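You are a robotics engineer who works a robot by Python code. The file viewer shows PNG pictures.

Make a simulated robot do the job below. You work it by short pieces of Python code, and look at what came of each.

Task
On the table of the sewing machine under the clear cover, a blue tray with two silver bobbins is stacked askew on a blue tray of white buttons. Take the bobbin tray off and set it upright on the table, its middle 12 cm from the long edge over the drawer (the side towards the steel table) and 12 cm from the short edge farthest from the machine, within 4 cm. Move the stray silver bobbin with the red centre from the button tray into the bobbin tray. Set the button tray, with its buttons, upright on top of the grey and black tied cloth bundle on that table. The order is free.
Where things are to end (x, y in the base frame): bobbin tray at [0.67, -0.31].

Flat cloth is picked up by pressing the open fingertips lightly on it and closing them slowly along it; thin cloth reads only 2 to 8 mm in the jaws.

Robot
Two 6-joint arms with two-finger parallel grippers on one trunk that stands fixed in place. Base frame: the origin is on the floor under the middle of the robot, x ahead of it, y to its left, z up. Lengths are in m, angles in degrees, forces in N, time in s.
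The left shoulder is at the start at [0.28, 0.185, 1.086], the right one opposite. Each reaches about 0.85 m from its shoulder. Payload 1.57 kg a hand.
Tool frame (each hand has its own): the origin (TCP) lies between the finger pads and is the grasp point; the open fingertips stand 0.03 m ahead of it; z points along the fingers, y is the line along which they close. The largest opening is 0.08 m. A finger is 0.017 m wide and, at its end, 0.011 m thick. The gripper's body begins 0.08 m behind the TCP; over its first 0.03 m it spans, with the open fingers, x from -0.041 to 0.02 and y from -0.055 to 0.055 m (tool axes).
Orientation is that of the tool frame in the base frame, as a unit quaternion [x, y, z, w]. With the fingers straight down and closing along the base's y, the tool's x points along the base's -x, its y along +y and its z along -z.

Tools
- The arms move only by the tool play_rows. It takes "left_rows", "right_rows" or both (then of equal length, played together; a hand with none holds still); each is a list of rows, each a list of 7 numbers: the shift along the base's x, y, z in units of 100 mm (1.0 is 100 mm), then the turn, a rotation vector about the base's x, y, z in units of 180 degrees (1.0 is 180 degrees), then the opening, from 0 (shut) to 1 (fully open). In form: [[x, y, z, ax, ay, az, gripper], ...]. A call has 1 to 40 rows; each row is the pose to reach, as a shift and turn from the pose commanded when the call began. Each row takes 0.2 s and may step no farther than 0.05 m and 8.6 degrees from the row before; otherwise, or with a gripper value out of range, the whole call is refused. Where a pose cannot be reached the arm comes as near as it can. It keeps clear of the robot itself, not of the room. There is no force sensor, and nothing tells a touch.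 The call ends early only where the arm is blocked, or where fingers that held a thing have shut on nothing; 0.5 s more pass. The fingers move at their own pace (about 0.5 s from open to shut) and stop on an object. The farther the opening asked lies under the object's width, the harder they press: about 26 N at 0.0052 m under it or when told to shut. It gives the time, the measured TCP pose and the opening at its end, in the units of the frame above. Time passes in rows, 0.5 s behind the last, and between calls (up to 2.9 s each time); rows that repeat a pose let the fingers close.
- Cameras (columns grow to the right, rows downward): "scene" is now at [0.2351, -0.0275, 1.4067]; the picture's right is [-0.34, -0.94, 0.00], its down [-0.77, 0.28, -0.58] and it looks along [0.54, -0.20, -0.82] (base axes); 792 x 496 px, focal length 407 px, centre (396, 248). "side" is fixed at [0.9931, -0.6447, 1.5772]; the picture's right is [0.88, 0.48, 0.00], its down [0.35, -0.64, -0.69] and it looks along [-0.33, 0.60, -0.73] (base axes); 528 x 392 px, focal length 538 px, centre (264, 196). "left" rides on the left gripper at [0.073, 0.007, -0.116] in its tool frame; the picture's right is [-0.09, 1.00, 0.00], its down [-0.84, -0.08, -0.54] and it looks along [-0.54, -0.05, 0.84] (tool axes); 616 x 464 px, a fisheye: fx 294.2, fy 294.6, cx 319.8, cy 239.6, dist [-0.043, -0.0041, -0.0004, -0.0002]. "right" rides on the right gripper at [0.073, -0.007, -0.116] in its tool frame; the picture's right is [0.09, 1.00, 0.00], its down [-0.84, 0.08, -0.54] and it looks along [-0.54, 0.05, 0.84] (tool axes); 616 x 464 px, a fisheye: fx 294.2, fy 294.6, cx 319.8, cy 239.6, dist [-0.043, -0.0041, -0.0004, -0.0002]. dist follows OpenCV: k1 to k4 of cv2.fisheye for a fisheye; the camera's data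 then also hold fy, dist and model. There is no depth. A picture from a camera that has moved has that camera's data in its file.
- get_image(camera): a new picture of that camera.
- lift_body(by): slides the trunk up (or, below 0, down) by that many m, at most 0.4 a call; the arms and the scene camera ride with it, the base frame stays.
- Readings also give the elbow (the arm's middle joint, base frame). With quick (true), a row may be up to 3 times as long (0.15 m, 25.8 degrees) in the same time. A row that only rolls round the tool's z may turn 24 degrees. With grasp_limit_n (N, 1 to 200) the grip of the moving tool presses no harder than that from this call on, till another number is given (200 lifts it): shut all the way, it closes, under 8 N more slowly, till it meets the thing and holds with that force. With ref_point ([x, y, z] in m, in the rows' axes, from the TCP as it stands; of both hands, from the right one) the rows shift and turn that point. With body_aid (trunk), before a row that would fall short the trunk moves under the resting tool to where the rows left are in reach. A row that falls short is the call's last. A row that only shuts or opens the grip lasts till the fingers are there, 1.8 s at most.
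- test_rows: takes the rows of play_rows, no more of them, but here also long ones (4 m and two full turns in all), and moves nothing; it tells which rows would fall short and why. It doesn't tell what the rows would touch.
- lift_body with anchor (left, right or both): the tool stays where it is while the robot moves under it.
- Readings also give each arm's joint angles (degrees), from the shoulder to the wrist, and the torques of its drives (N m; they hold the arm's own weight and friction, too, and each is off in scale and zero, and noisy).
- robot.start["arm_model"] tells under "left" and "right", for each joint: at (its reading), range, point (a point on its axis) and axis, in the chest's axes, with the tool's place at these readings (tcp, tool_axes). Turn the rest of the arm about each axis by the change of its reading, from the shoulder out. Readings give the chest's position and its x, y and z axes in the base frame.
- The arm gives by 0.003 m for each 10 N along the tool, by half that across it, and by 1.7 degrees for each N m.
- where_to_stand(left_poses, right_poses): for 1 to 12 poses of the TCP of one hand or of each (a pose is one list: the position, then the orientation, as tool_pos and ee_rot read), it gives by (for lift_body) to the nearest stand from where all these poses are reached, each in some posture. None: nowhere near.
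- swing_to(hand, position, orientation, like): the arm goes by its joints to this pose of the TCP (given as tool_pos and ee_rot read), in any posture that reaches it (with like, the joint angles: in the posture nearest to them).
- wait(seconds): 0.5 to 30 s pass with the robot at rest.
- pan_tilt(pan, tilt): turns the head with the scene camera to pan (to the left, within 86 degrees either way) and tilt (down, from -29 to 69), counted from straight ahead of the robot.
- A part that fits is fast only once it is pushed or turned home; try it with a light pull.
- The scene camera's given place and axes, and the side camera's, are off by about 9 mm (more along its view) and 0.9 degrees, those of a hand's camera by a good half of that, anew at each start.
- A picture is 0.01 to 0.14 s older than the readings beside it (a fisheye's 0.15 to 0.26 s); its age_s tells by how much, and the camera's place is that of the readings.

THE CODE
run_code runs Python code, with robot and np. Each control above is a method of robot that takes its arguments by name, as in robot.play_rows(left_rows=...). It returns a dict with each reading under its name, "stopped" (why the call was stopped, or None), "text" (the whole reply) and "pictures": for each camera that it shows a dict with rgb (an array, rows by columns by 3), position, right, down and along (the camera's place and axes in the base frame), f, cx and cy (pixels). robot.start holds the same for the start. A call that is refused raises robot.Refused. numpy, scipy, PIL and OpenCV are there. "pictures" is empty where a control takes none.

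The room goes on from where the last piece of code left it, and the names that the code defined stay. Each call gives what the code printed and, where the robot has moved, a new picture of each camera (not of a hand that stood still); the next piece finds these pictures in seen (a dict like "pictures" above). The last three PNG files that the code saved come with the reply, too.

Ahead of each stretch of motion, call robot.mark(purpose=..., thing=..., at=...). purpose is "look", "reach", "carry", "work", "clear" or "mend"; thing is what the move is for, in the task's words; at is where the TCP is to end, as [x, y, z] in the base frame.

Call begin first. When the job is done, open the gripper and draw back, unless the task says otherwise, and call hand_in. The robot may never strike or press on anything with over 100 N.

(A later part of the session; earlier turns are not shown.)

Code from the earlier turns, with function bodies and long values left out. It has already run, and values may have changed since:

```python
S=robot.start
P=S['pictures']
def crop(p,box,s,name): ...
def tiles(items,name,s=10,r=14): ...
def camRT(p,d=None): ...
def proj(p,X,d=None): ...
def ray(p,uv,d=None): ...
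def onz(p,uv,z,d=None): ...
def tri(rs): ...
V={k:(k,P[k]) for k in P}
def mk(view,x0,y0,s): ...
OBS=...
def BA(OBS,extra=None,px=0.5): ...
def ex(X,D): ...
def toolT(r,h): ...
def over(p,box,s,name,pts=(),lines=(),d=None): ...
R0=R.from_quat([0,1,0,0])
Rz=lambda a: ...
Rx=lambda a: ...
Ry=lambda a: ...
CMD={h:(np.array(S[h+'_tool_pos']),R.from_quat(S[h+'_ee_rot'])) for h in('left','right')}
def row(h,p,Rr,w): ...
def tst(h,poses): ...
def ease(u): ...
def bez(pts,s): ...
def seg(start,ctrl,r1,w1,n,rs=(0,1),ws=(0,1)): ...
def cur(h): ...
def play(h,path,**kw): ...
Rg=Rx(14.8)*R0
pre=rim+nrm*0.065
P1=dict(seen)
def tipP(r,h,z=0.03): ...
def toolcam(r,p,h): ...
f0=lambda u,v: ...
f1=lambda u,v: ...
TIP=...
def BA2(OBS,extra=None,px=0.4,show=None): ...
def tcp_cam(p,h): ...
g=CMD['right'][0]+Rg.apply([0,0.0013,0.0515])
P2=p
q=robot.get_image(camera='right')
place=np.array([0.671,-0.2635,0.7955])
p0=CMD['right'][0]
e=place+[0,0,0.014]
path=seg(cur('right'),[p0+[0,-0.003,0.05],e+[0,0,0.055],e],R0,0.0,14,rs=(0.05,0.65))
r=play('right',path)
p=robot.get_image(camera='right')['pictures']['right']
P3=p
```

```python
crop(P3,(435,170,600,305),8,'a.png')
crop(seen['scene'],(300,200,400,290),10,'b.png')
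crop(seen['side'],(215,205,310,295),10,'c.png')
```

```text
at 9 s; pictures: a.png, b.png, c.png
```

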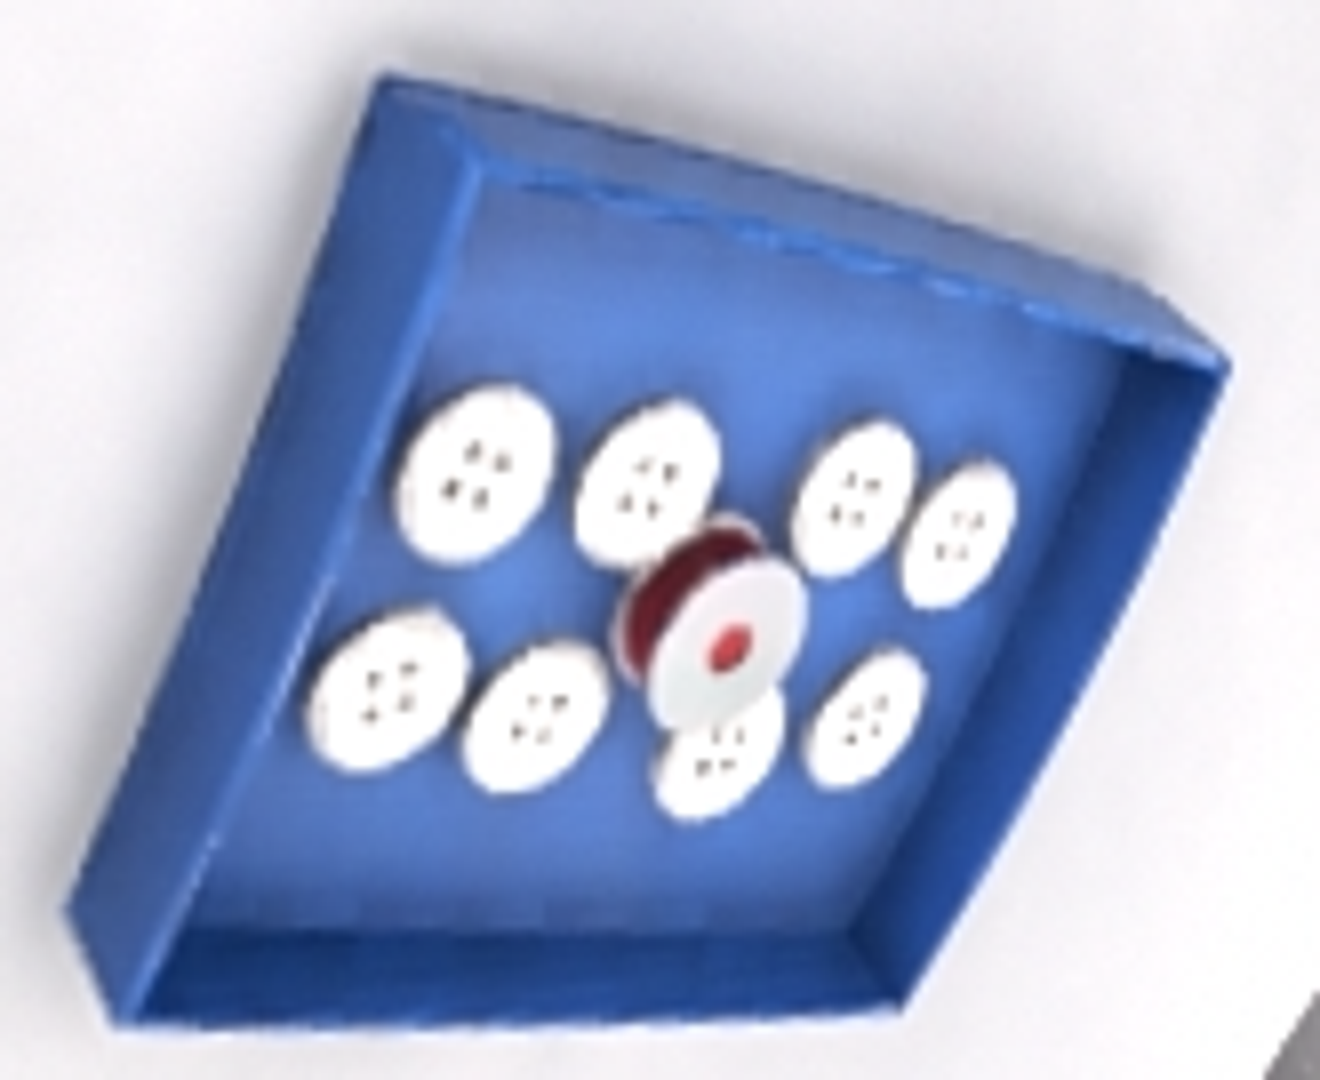

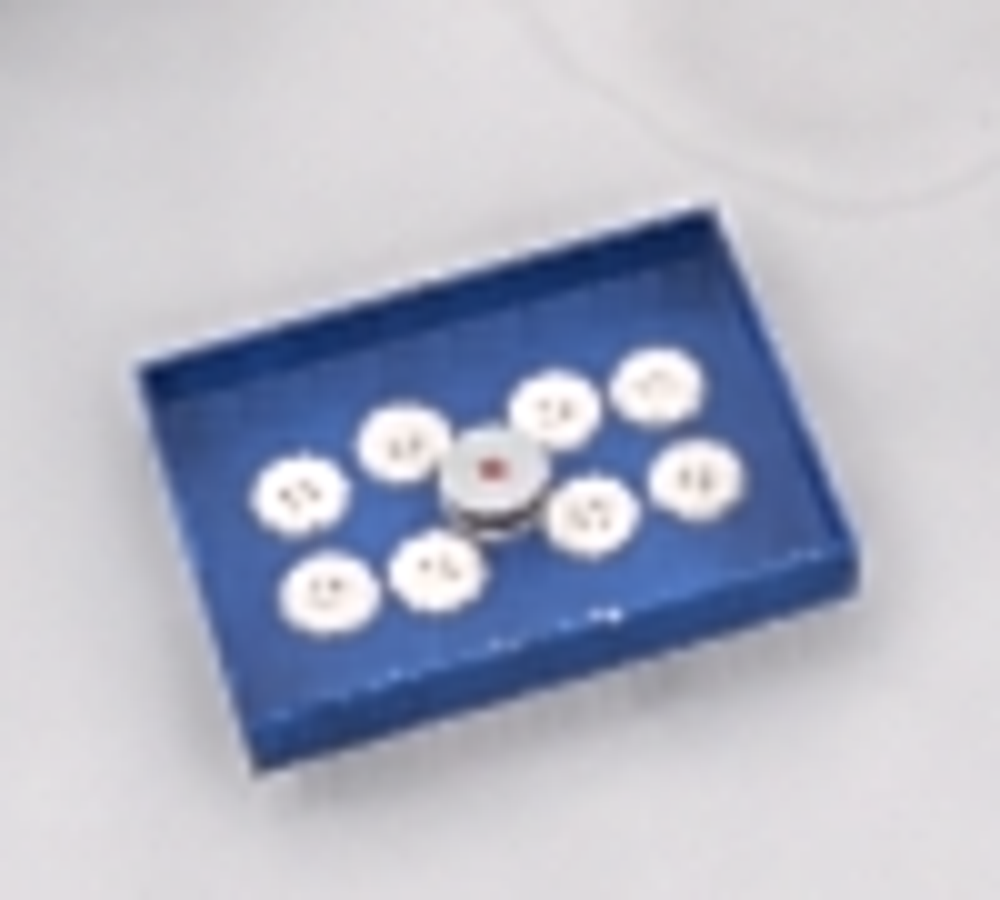

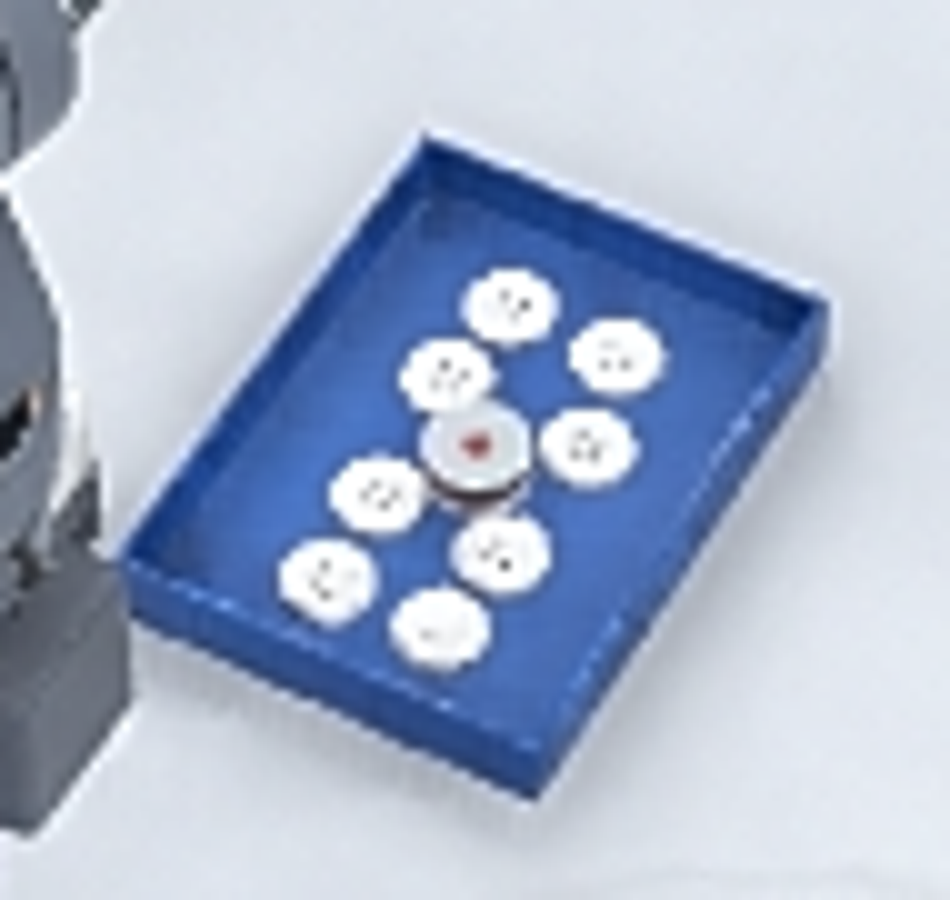

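```python
OFF=np.array([0.001,-0.0010,-0.0004])
def fixcam(p,cmd,h='right'):
    M,t=tcp_cam(p,h); q=dict(p); q['position']=np.array(p['position'])+(np.array(cmd)+OFF-t); return q
V['right']=('right',fixcam(P['right'],S['right_tool_pos']))
V['r1']=('right',fixcam(P1['right'],pre)); V['r2']=('right',fixcam(P2,g)); V['r3']=('right',fixcam(P3,e))
m=mk('r2',130,60,4)
for n,uv in dict(A=(724,979),B=(194,918),C=(85,190),D=(815,188),b2=(191,395),red=(984,609),E=(1211,809),F=(1340,395),Fb=(1283,360),k1=(1165,525),k2=(1132,643),k3=(1070,512),k4=(1022,671),k5=(898,521)).items(): OBS[n].append(m(*uv))
m=mk('r3',435,170,8)
for n,uv in dict(red=(731,648),E=(903,1010),F=(1232,364),Fb=(1135,280),k1=(959,536),k2=(866,720),k3=(855,499),k4=(720,752),k5=(648,487),k6=(539,718),k7=(477,476),k8=(391,691)).items(): OBS[n].append(m(*uv))
s3=mk('scene',300,200,10); d3=mk('side',215,205,10)
OBS['k7'].append(d3(327,580)); OBS['k8'].append(d3(440,628))
OBS['G']=[m(113,1030),s3(714,203)]      # far right rim
OBS['Gb']=[m(64,908),d3(535,802)]
OBS['Hb']=[m(383,70),s3(858,594)]
OBS['H']=[m(468,158),s3(860,548),d3(118,557)]
f3=lambda u,v:(130+u/4,60+v/4)
TIP+=[('right',.0007,1,-1,f3(742,549),.6),('right',.0007,1,1,f3(760,552),.6),('right',.016,1,-1,f3(686,545),.6),('right',.016,1,1,f3(820,559),.6)]
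X,D,DV=BA2(OBS,ex)
```

```text
A [ 0.7379 -0.1472  0.8001] [0.0009 0.0006 0.0013] [0.4, 1.1, 0.1, 0.2, 0.4]
B [ 0.7401 -0.2333  0.775 ] [0.0009 0.0006 0.0013] [0.2, 0.6, 0.4, 0.4, 0.3, 0.4]
C [ 0.6211 -0.2325  0.7774] [0.0007 0.0005 0.0014] [0.3, 0.6, 0.5, 0.1, 0.0]
D [ 0.6208 -0.1466  0.7986] [0.0007 0.0005 0.0013] [0.2, 0.2, 0.9, 0.0, 0.3]
b1 [ 0.7113 -0.18    0.7855] [0.0009 0.0007 0.0014] [0.1, 0.1, 0.0]
b2 [ 0.6504 -0.22    0.7753] [0.0007 0.0005 0.0014] [0.1, 0.2, 0.2, 0.1, 0.1]
red [ 0.6895 -0.1006  0.7721] [0.0008 0.0006 0.0012] [0.3, 0.0, 0.2, 0.2, 0.1, 0.1, 0.2]
E [ 0.7337 -0.0405  0.7772] [0.0009 0.0009 0.0013] [0.3, 0.6, 0.1, 0.2, 0.2, 0.4]
F [ 0.6452 -0.0412  0.7775] [0.0008 0.0011 0.0015] [0.3, 0.3, 0.1, 0.3, 0.4]
Fb [ 0.645  -0.0411  0.7601] [0.0008 0.0007 0.0013] [0.3, 0.1, 0.6, 0.3, 0.3, 0.6]
Db [ 0.6208 -0.1442  0.7826] [0.0009 0.0007 0.0014] [0.2, 0.1, 0.1]
Cb [ 0.6204 -0.2289  0.7622] [0.0009 0.0007 0.0016] [0.2, 0.1, 0.1]
k1 [ 0.6766 -0.0637  0.7658] [0.0008 0.0007 0.0013] [0.1, 0.3, 0.1, 0.1, 0.1, 0.1]
k2 [ 0.7008 -0.0641  0.7658] [0.0008 0.0007 0.0013] [0.2, 0.2, 0.5, 0.1, 0.0, 0.1]
k3 [ 0.6744 -0.0846  0.766 ] [0.0008 0.0006 0.0012] [0.1, 0.2, 0.2, 0.2, 0.1, 0.1, 0.1]
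k4 [ 0.706  -0.0865  0.7657] [0.0008 0.0007 0.0013] [0.2, 0.0, 0.1, 0.1, 0.2]
k5 [ 0.6766 -0.1157  0.7659] [0.0008 0.0006 0.0012] [0.2, 0.1, 0.3, 0.4, 0.2, 0.1, 0.1]
k6 [ 0.7034 -0.1164  0.7658] [0.0008 0.0006 0.0012] [0.1, 0.2, 0.2, 0.1, 0.1]
k7 [ 0.678  -0.1376  0.7658] [0.0008 0.0006 0.0012] [0.2, 0.3, 0.1, 0.0]
k8 [ 0.7016 -0.1369  0.7659] [0.0008 0.0006 0.0013] [0.3, 0.3, 0.2, 0.1]
TL [0.5611 0.1291 0.759 ] [0.001  0.001  0.0015] [0.3, 0.5, 0.5, 0.1]
TR [ 0.5606 -0.4188  0.759 ] [0.001  0.0008 0.0016] [0.6, 0.3, 0.5, 0.5]
U1 [0.951  0.1311 0.8314] [0.0016 0.0014 0.0016] [0.3, 0.3, 0.6]
U2 [ 0.992  -0.0876  0.83  ] [0.0015 0.0013 0.0016] [0.3, 0.4, 0.8]
U3 [ 0.8859 -0.1081  0.8289] [0.0012 0.001  0.0014] [0.7, 0.5, 0.1]
U4 [0.8428 0.1108 0.8315] [0.0013 0.0011 0.0015] [0.4, 0.1, 0.3]
knot [0.9192 0.011  0.8388] [0.0014 0.0011 0.0015] [0.5, 0.2, 0.6]
G [ 0.7344 -0.1596  0.7768] [0.0012 0.0008 0.0016] [0.1, 0.1]
Gb [ 0.7339 -0.1593  0.76  ] [0.001  0.0008 0.0014] [0.1, 0.1]
Hb [ 0.6448 -0.1593  0.7609] [0.0008 0.0008 0.0016] [0.0, 0.1]
H [ 0.6456 -0.1595  0.7765] [0.0007 0.0007 0.0014] [0.1, 0.4, 0.6]
scene [ 7.7  0.  -5.4] [-0.07 -0.38 -0.15]
side [-1.9 -1.4 -8.9] [ 0.1  -0.13 -0.08]
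left [ 3.6 -2.8  1.6] [-0.12 -0.17  0.04]
right [ 1.6 -2.7  4.4] [-0.1   0.16 -0.27]
 view right [ 0.3  0.3 -0.1] [-0.04  0.01 -0.05]
 view left [-0.   0.   0.1] [-0.03 -0.03 -0.03]
 view r1 [-0.2 -0.   0.2] [-0.   -0.01 -0.01]
 view r2 [-0.  -0.3 -0.1] [-0.01  0.04  0.1 ]
 view r3 [-0.1  0.  -0.1] [ 0.03 -0.03  0.01]
a,g 0.00769370944318507 0.0008391770296209041 [0.8, 0.6, 0.7, 0.5, 0.4, 1.4, 1.2, 1.1, 0.3, 1.1, 0.5, 0.5, 0.6, 0.2, 0.6, 0.7]
at 9 s; pictures: none, as the robot has not moved
```

```python
place=np.array([0.671,-0.2635,0.7957])
robot.mark(purpose='carry',thing='bobbin tray',at=list(place))
r=play('right',seg(cur('right'),[place],R0,0.0,4))
up=place+[0,0,0.03]
robot.mark(purpose='clear',thing='bobbin tray',at=list(up))
path=[(place,R0,0.014)]+seg((place,R0,0.014),[up],R0,0.02,3)
r=play('right',path)
bob=np.array([0.6895,-0.1006,0.7970])-OFF
hov=bob+[0,0,0.022]
robot.mark(purpose='reach',thing='stray silver bobbin with the red centre',at=list(bob))
r=play('right',seg(cur('right'),[up+[0,0.03,0.02],hov+[0,0,0.03],hov],R0,0.034,8))
P4=robot.get_image(camera='right')['pictures']['right']; r4=r
print(tcp_cam(P4,'right')[1])
crop(P4,(200,110,440,290),6,'a.png')
```

```text
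stopped None t 9.6 cmd [ 0.671  -0.2635  0.7957] pos [0.6723, -0.2651, 0.7965] rot err [ 0.   -0.23  0.  ] w 0.0007
q [11.5, 47.3, 0.0, 112.5, 0.2, 20.0, -11.7] tau [-0.26, -12.83, 0.15, -2.83, -0.12, 0.01, 0.04] chest [0.2797, -0.0002, 1.0856]
stopped None t 11.3 cmd [ 0.671  -0.2635  0.8257] pos [0.6729, -0.2658, 0.8256] rot err [ 0.   -0.11  0.  ] w 0.0204
q [11.5, 43.0, 0.0, 113.2, 0.0, 23.7, -11.6] tau [0.05, -13.82, 0.13, -3.18, -0.01, 0.1, 0.0] chest [0.2797, -0.0002, 1.0855]
stopped None t 13.4 cmd [ 0.6885 -0.0996  0.8194] pos [0.6898, -0.1003, 0.8182] rot err [-0.23 -0.11  0.  ] w 0.0322
q [-11.9, 45.6, 0.0, 108.7, -0.6, 25.7, 12.4] tau [0.16, -13.65, 0.16, -3.0, 0.07, -0.03, -0.03] chest [0.2797, -0.0002, 1.0856]
[ 0.68900495 -0.10042213  0.81811304]
at 13 s; pictures: scene, right, side, a.png
```

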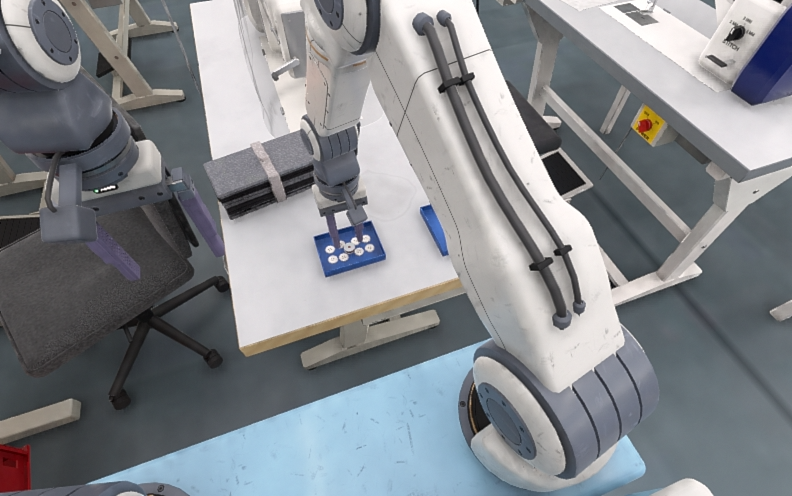

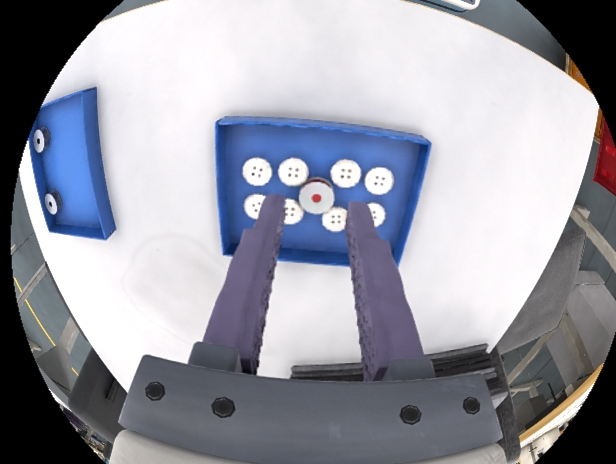

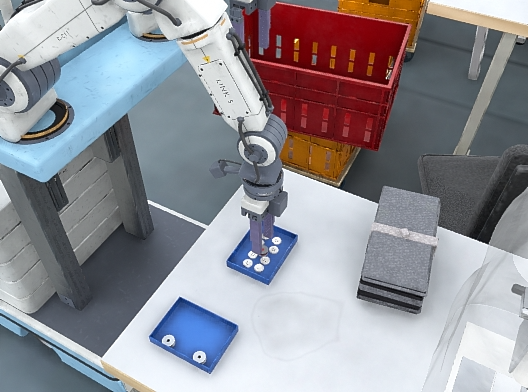

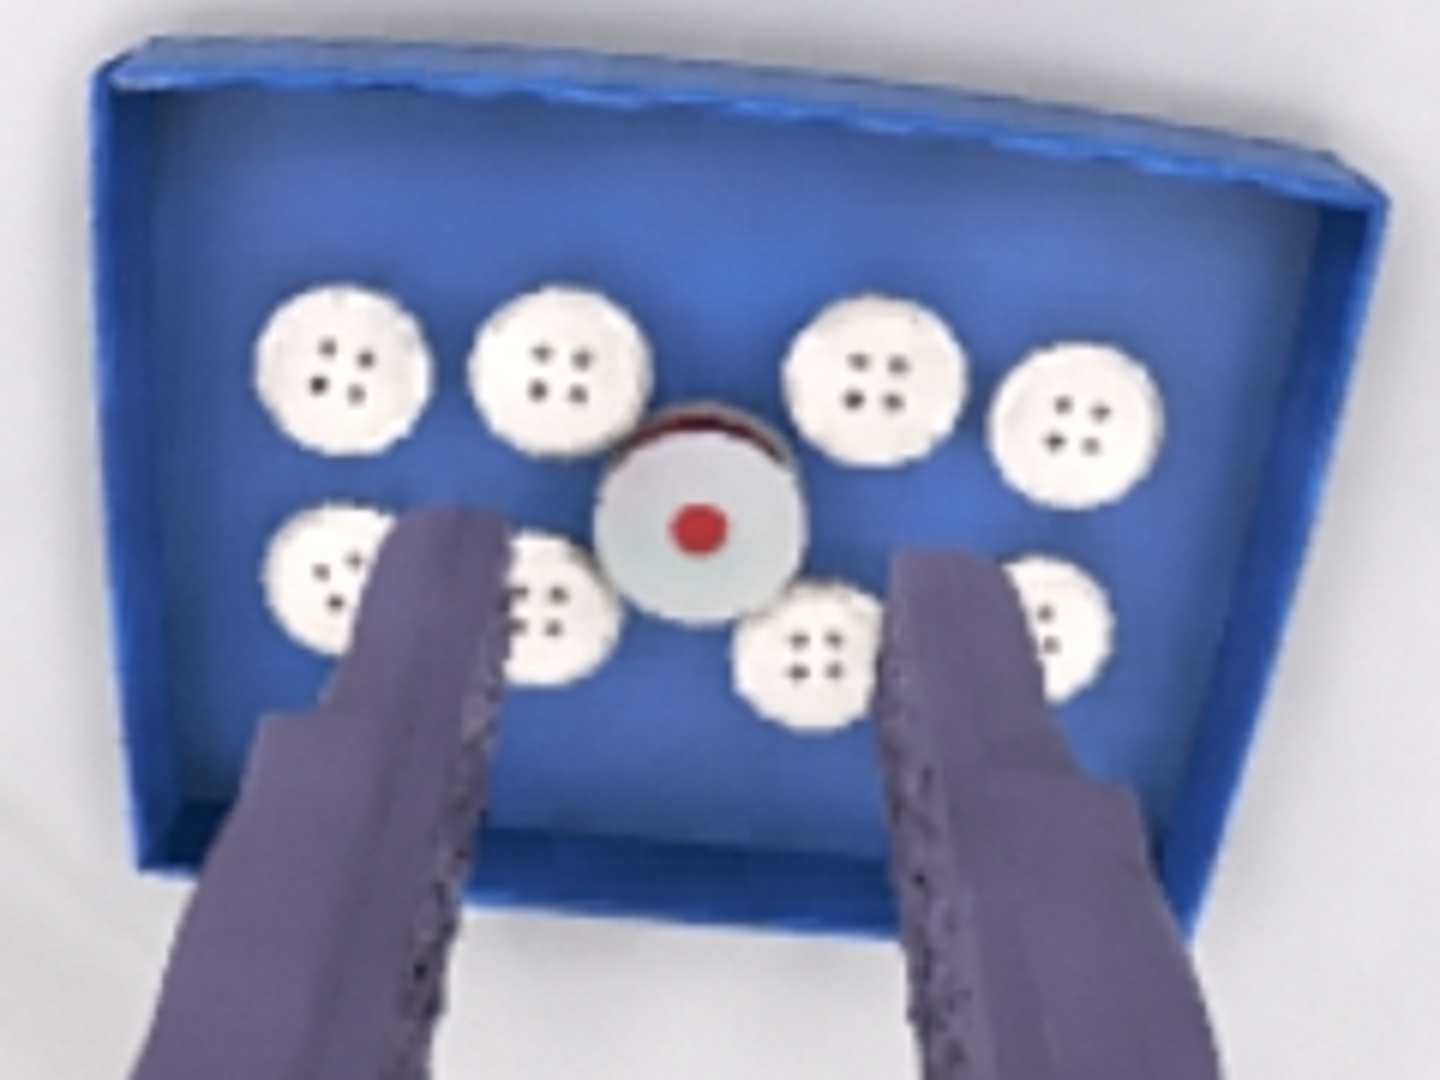

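```python
V['r4']=('right',fixcam(P4,hov))
m=mk('r4',200,110,6)
for n,uv in dict(red=(699,529),F=(1391,203),Fb=(1335,152),G=(136,874),H=(93,76),Hb=(148,37),k1=(1077,425),k3=(876,381),k4=(816,655),k5=(560,374),k6=(537,610),k7=(342,371)).items(): OBS[n].append(m(*uv))
X,D,DV=BA2(OBS,ex,show=['red','k3','k4','k5','k6','E','F','G','H','Fb','Gb','Hb','TL'])
M,t=tcp_cam(V['r4'][1],'right')
for n in ['red','k3','k4','k5','k6']: print(n,(M.T@(X[n]-t)).round(4))
a=onz(V['r4'][1],m(594,520)[1],0.772,DV['r4']); b=onz(V['r4'][1],m(804,538)[1],0.772,DV['r4']); print('dia',np.linalg.norm(a-b))
rr=dict(r4); rr['right_tool_pos']=t
over(seen['scene'],(320,215,380,270),16,'a.png',tipP(rr,'right'),d=D['scene'])
over(seen['side'],(235,220,295,275),16,'b.png',tipP(rr,'right'),d=D['side'])
crop(seen['side'],(140,285,250,385),9,'c.png')
```

```text
red [ 0.6894 -0.1007  0.7724] [0.0007 0.0005 0.0011] [0.2, 0.1, 0.2, 0.2, 0.1, 0.1, 0.1, 0.1]
E [ 0.7337 -0.0406  0.7775] [0.0009 0.0008 0.0013] [0.3, 0.6, 0.2, 0.2, 0.2, 0.4]
F [ 0.6456 -0.0408  0.7773] [0.0007 0.0007 0.0013] [0.1, 0.4, 0.2, 0.4, 0.5, 0.4]
Fb [ 0.6451 -0.0409  0.7603] [0.0007 0.0006 0.0012] [0.4, 0.3, 0.6, 0.2, 0.3, 0.7, 0.3]
k3 [ 0.6744 -0.0847  0.7663] [0.0007 0.0005 0.0011] [0.2, 0.2, 0.2, 0.2, 0.1, 0.2, 0.1, 0.2]
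k4 [ 0.7059 -0.0868  0.7661] [0.0007 0.0005 0.0012] [0.2, 0.1, 0.1, 0.1, 0.3, 0.2]
k5 [ 0.6766 -0.1158  0.7662] [0.0007 0.0005 0.0011] [0.1, 0.1, 0.3, 0.3, 0.2, 0.1, 0.1, 0.1]
k6 [ 0.7033 -0.1166  0.7662] [0.0007 0.0005 0.0011] [0.2, 0.2, 0.2, 0.1, 0.1, 0.1]
TL [0.5613 0.129  0.7593] [0.0009 0.0009 0.0015] [0.3, 0.5, 0.5, 0.2]
G [ 0.7341 -0.1599  0.7775] [0.0009 0.0005 0.0012] [0.0, 0.2, 0.1]
Gb [ 0.7338 -0.1594  0.7604] [0.0009 0.0007 0.0014] [0.0, 0.1]
Hb [ 0.6448 -0.1594  0.7613] [0.0007 0.0005 0.0012] [0.0, 0.1, 0.0]
H [ 0.6457 -0.1597  0.777 ] [0.0007 0.0004 0.0011] [0.2, 0.5, 0.6, 0.2]
scene [ 7.4 -0.1 -5.4] [-0.06 -0.35 -0.12]
side [-2.4 -1.5 -8.8] [ 0.1  -0.11 -0.04]
left [ 3.7 -2.8  1.6] [-0.14 -0.2   0.06]
right [ 1.5 -2.8  4.3] [-0.12  0.17 -0.24]
 view right [ 0.3  0.3 -0.2] [-0.03  0.01 -0.04]
 view left [0.  0.  0.1] [-0.04 -0.03 -0.03]
 view r1 [-0.2 -0.1  0.3] [-0.   -0.01  0.01]
 view r2 [ 0.  -0.3  0. ] [-0.01  0.04  0.11]
 view r3 [ 0.1  0.  -0.1] [ 0.02 -0.03 -0.01]
 view r4 [-0.2  0.1 -0.3] [-0.    0.01 -0.  ]
a,g 0.007696872230139932 0.0008433167987854188 [0.9, 0.6, 0.7, 0.5, 0.4, 1.4, 1.2, 1.1, 0.3, 1.1, 0.5, 0.5, 0.6, 0.2, 0.6, 0.7]
red [0.0001 0.     0.0466]
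k3 [0.0152 0.0161 0.0526]
k4 [-0.0163  0.014   0.0529]
k5 [ 0.013  -0.015   0.0528]
k6 [-0.0137 -0.0158  0.0529]
dia 0.02078154439476794
at 13 s; pictures: a.png, b.png, c.png
```

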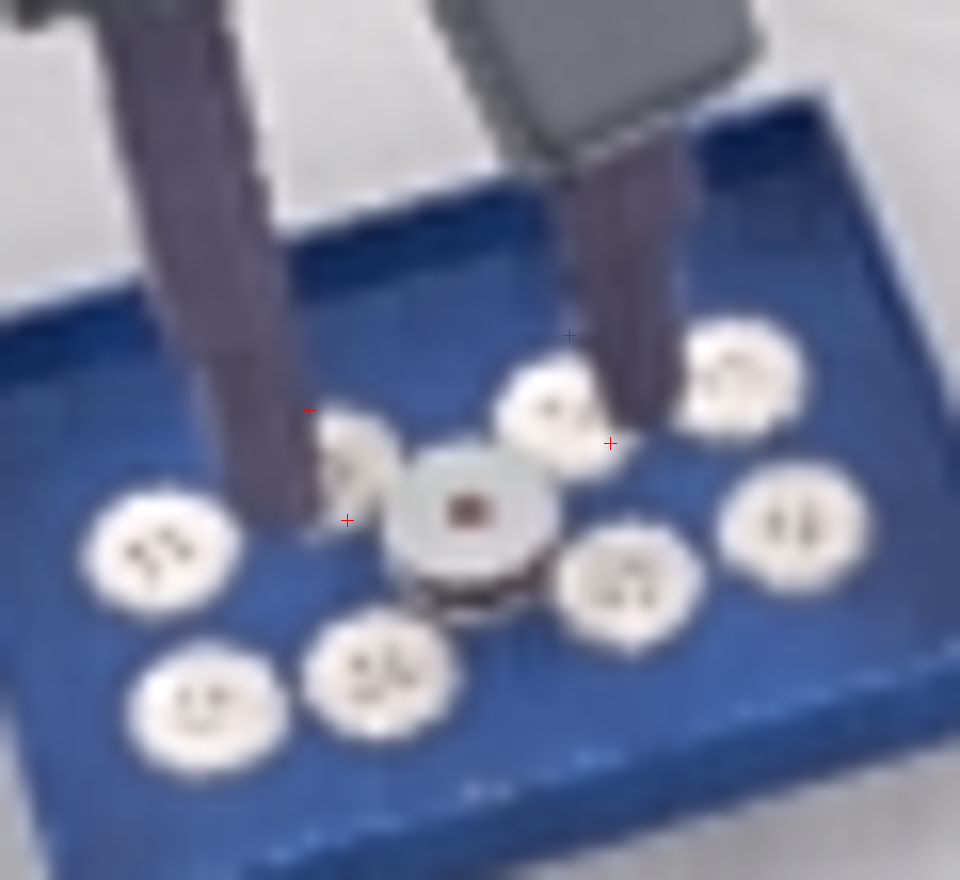

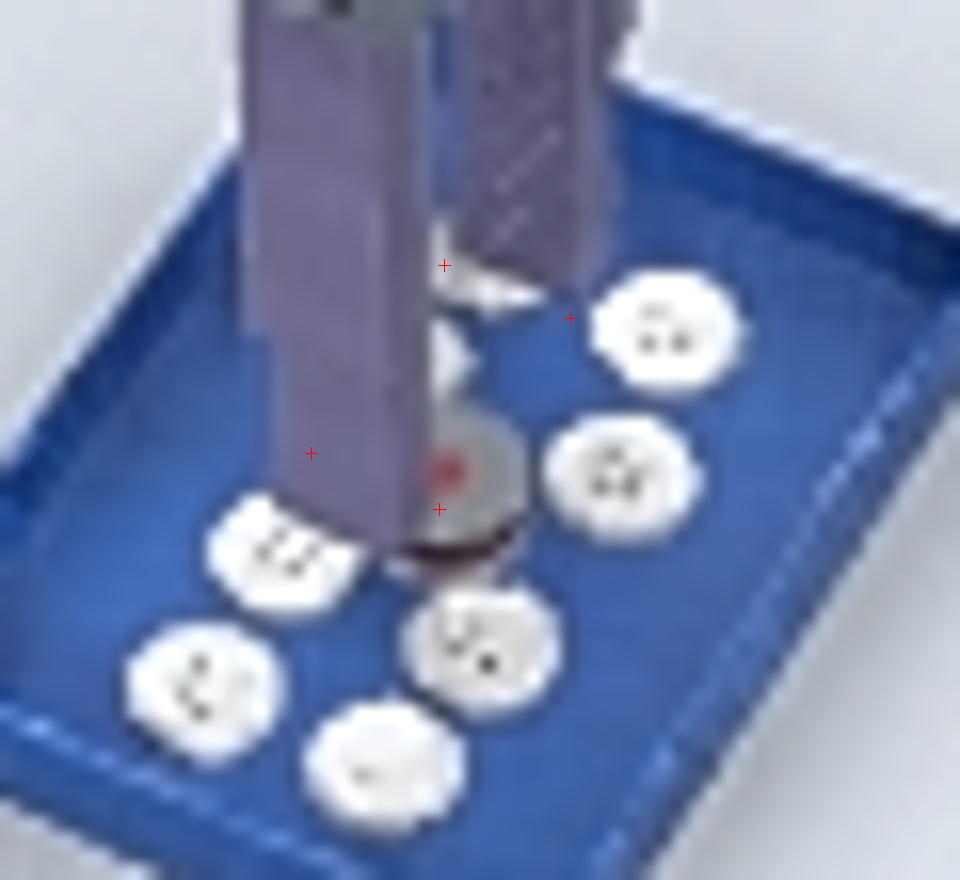

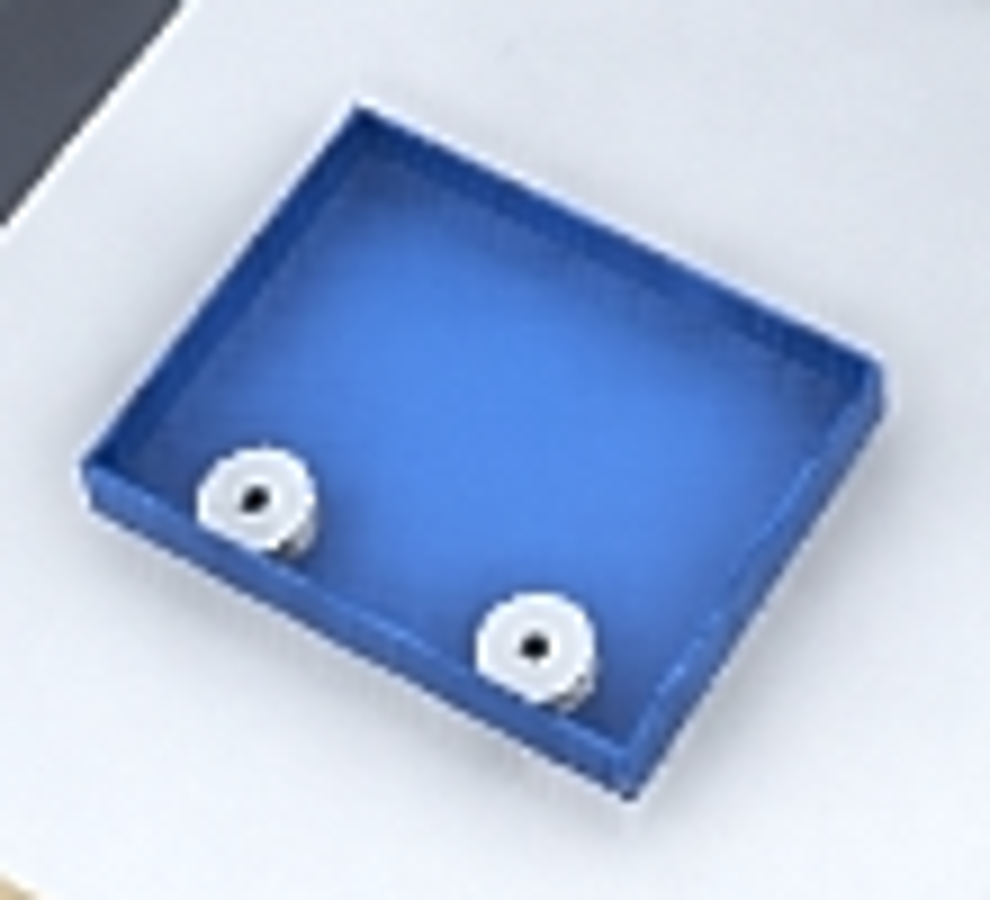

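```python
gb=hov-[0,0,0.0217]
robot.mark(purpose='reach',thing='stray silver bobbin with the red centre',at=list(gb+OFF))
path=seg(cur('right'),[gb],R0,0.029,4)+[(gb,R0,0.0)]
r=play('right',path,grasp_limit_n=10)
p=robot.get_image(camera='right')['pictures']['right']; P5=p
crop(p,(200,110,440,290),5,'a.png')
```

```text
stopped None t 15.7 cmd [ 0.6885 -0.0996  0.7977] pos [0.69, -0.1002, 0.7975] rot err [-0.23 -0.11  0.  ] w 0.0204
q [-11.8, 48.8, 0.0, 108.0, -0.6, 23.2, 12.3] tau [0.02, -13.73, 0.14, -3.13, -0.01, 0.02, 0.02] chest [0.2797, -0.0002, 1.0856]
at 16 s; pictures: scene, right, side, a.png
```

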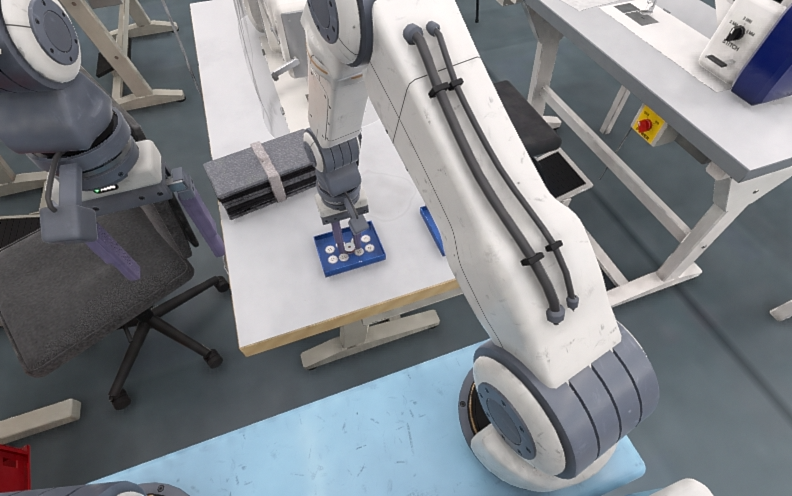

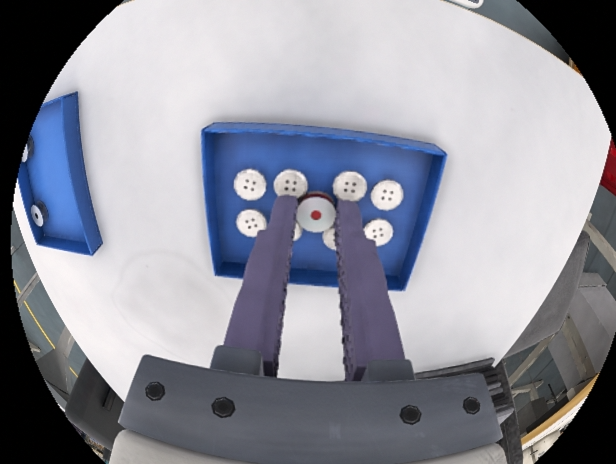

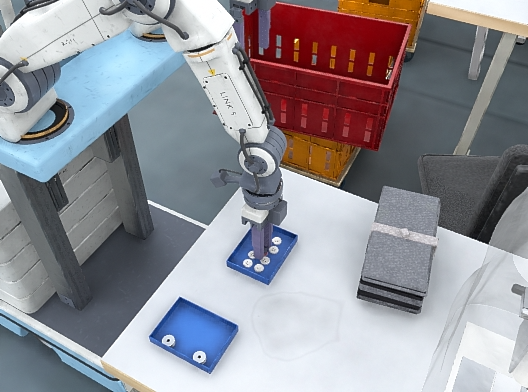

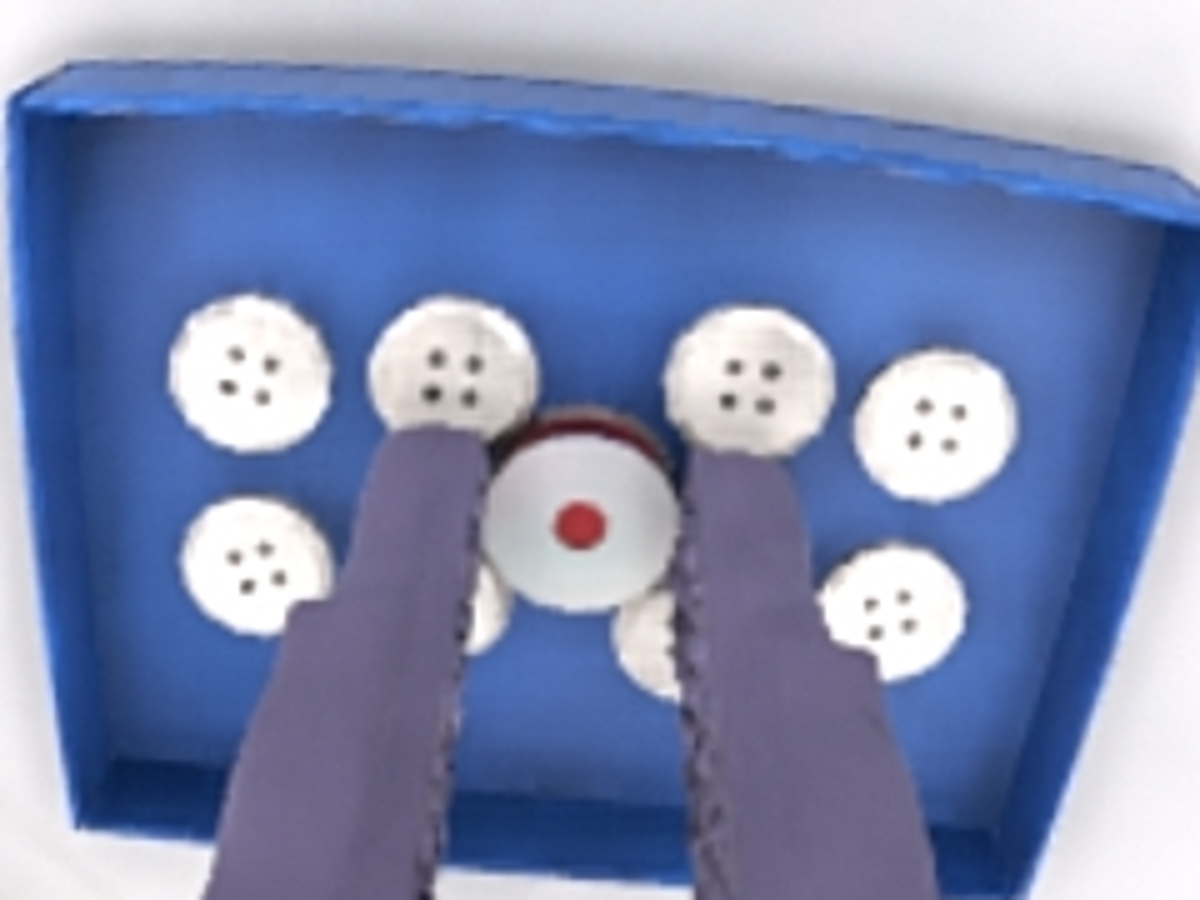

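```python
d4=mk('side',140,285,9)
print([onz(P['side'],d4(*uv)[1],0.777,D['side']).round(4) for uv in [(357,101),(882,365),(632,765),(80,462)]],[onz(P['side'],d4(*uv)[1],0.772,D['side']).round(4) for uv in [(255,498),(534,647)]])
pb=np.array([0.674,-0.302,gb[2]])
robot.mark(purpose='carry',thing='stray silver bobbin with the red centre',at=list(pb+OFF))
r=play('right',seg(cur('right'),[gb+[0,0,0.08],pb+[0,0,0.08],pb],R0,0.0,15))
p=robot.get_image(camera='right')['pictures']['right']
crop(p,(180,80,460,320),4,'a.png')
```

```text
[array([ 0.613 , -0.2639,  0.777 ]), array([ 0.7323, -0.2646,  0.777 ]), array([ 0.7338, -0.3536,  0.777 ]), array([ 0.6129, -0.3526,  0.777 ])] [array([ 0.6433, -0.3412,  0.772 ]), array([ 0.7046, -0.3413,  0.772 ])]
stopped None t 19.2 cmd [ 0.674  -0.302   0.7977] pos [0.6746, -0.303, 0.7972] rot err [-0.23 -0.11  0.  ] w 0.0199
q [16.5, 48.2, 0.0, 109.7, -0.5, 22.0, -16.1] tau [-0.43, -13.61, 0.11, -2.94, -0.09, -0.07, 0.06] chest [0.2797, -0.0002, 1.0856]
at 19 s; pictures: scene, right, side, a.png
```

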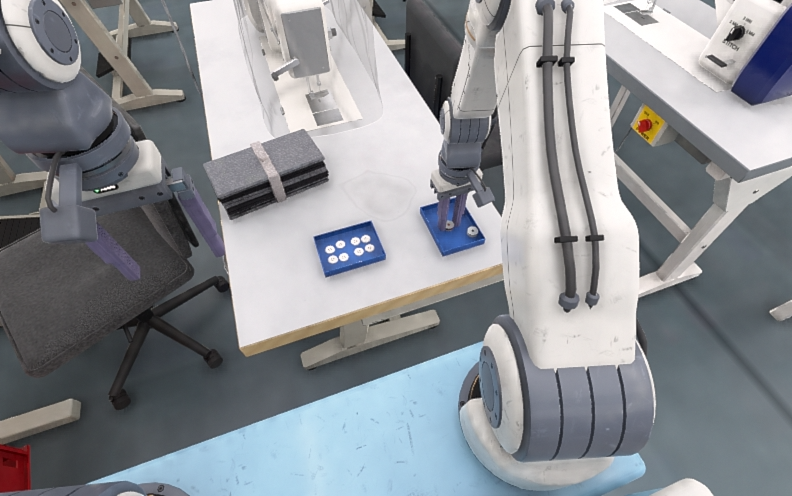

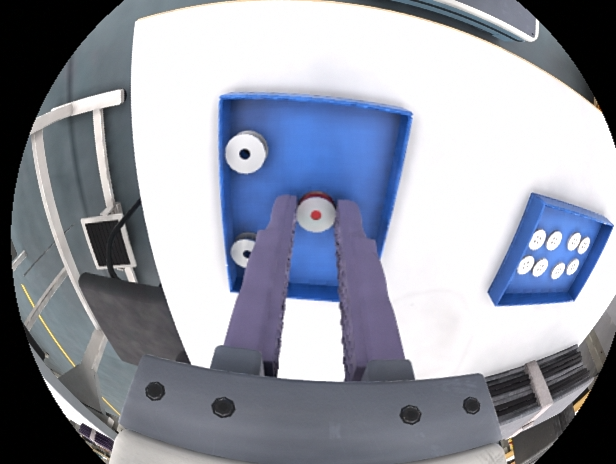

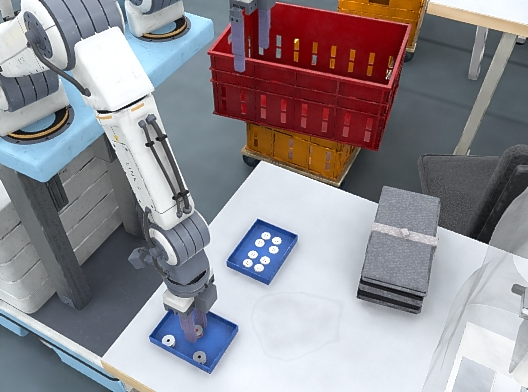

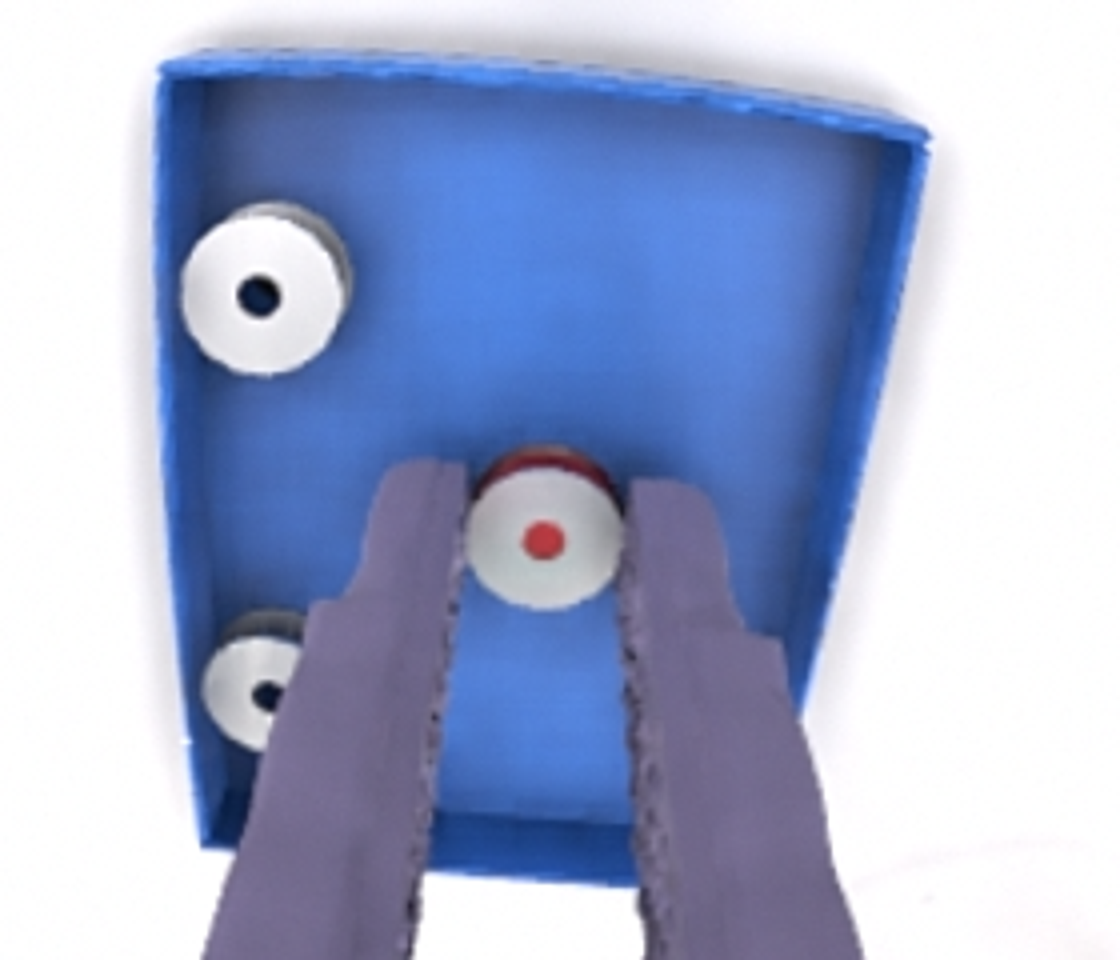

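```python
up=pb+[0,0,0.026]
robot.mark(purpose='clear',thing='stray silver bobbin with the red centre',at=list(up+OFF))
r=play('right',[(pb,R0,0.030)]+seg((pb,R0,0.030),[up],R0,0.030,3))
wall=(X['G']+X['H'])/2+[0,0.001,0]
gt=np.array([wall[0]-OFF[0],wall[1]-OFF[1],gb[2]])
robot.mark(purpose='reach',thing='button tray',at=list(gt+OFF))
r=play('right',seg(cur('right'),[up+[0.002,0.03,0.02],gt+[0,0,0.06],gt+[0,0,0.03],gt],R0,0.014,11,ws=(0.1,0.6)),grasp_limit_n=200)
p=robot.get_image(camera='right')['pictures']['right']; P6=p
crop(p,(240,90,520,320),5,'a.png')
```

```text
stopped None t 20.7 cmd [ 0.674  -0.302   0.8237] pos [0.6775, -0.3028, 0.8228] rot err [-0.23 -0.23  0.  ] w 0.03
q [16.5, 44.3, 0.0, 110.3, -0.4, 25.1, -16.2] tau [0.06, -14.1, 0.15, -3.06, -0.01, 0.1, 0.0] chest [0.2797, -0.0002, 1.0856]
stopped None t 23.2 cmd [ 0.6889 -0.1578  0.7977] pos [0.6904, -0.1592, 0.7973] rot err [ 0.   -0.23  0.11] w 0.0152
q [-3.7, 48.1, 0.0, 109.9, 0.0, 21.7, 3.6] tau [0.14, -13.55, 0.14, -3.06, 0.05, -0.05, 0.0] chest [0.2797, -0.0002, 1.0856]
at 23 s; pictures: scene, right, side, a.png
```

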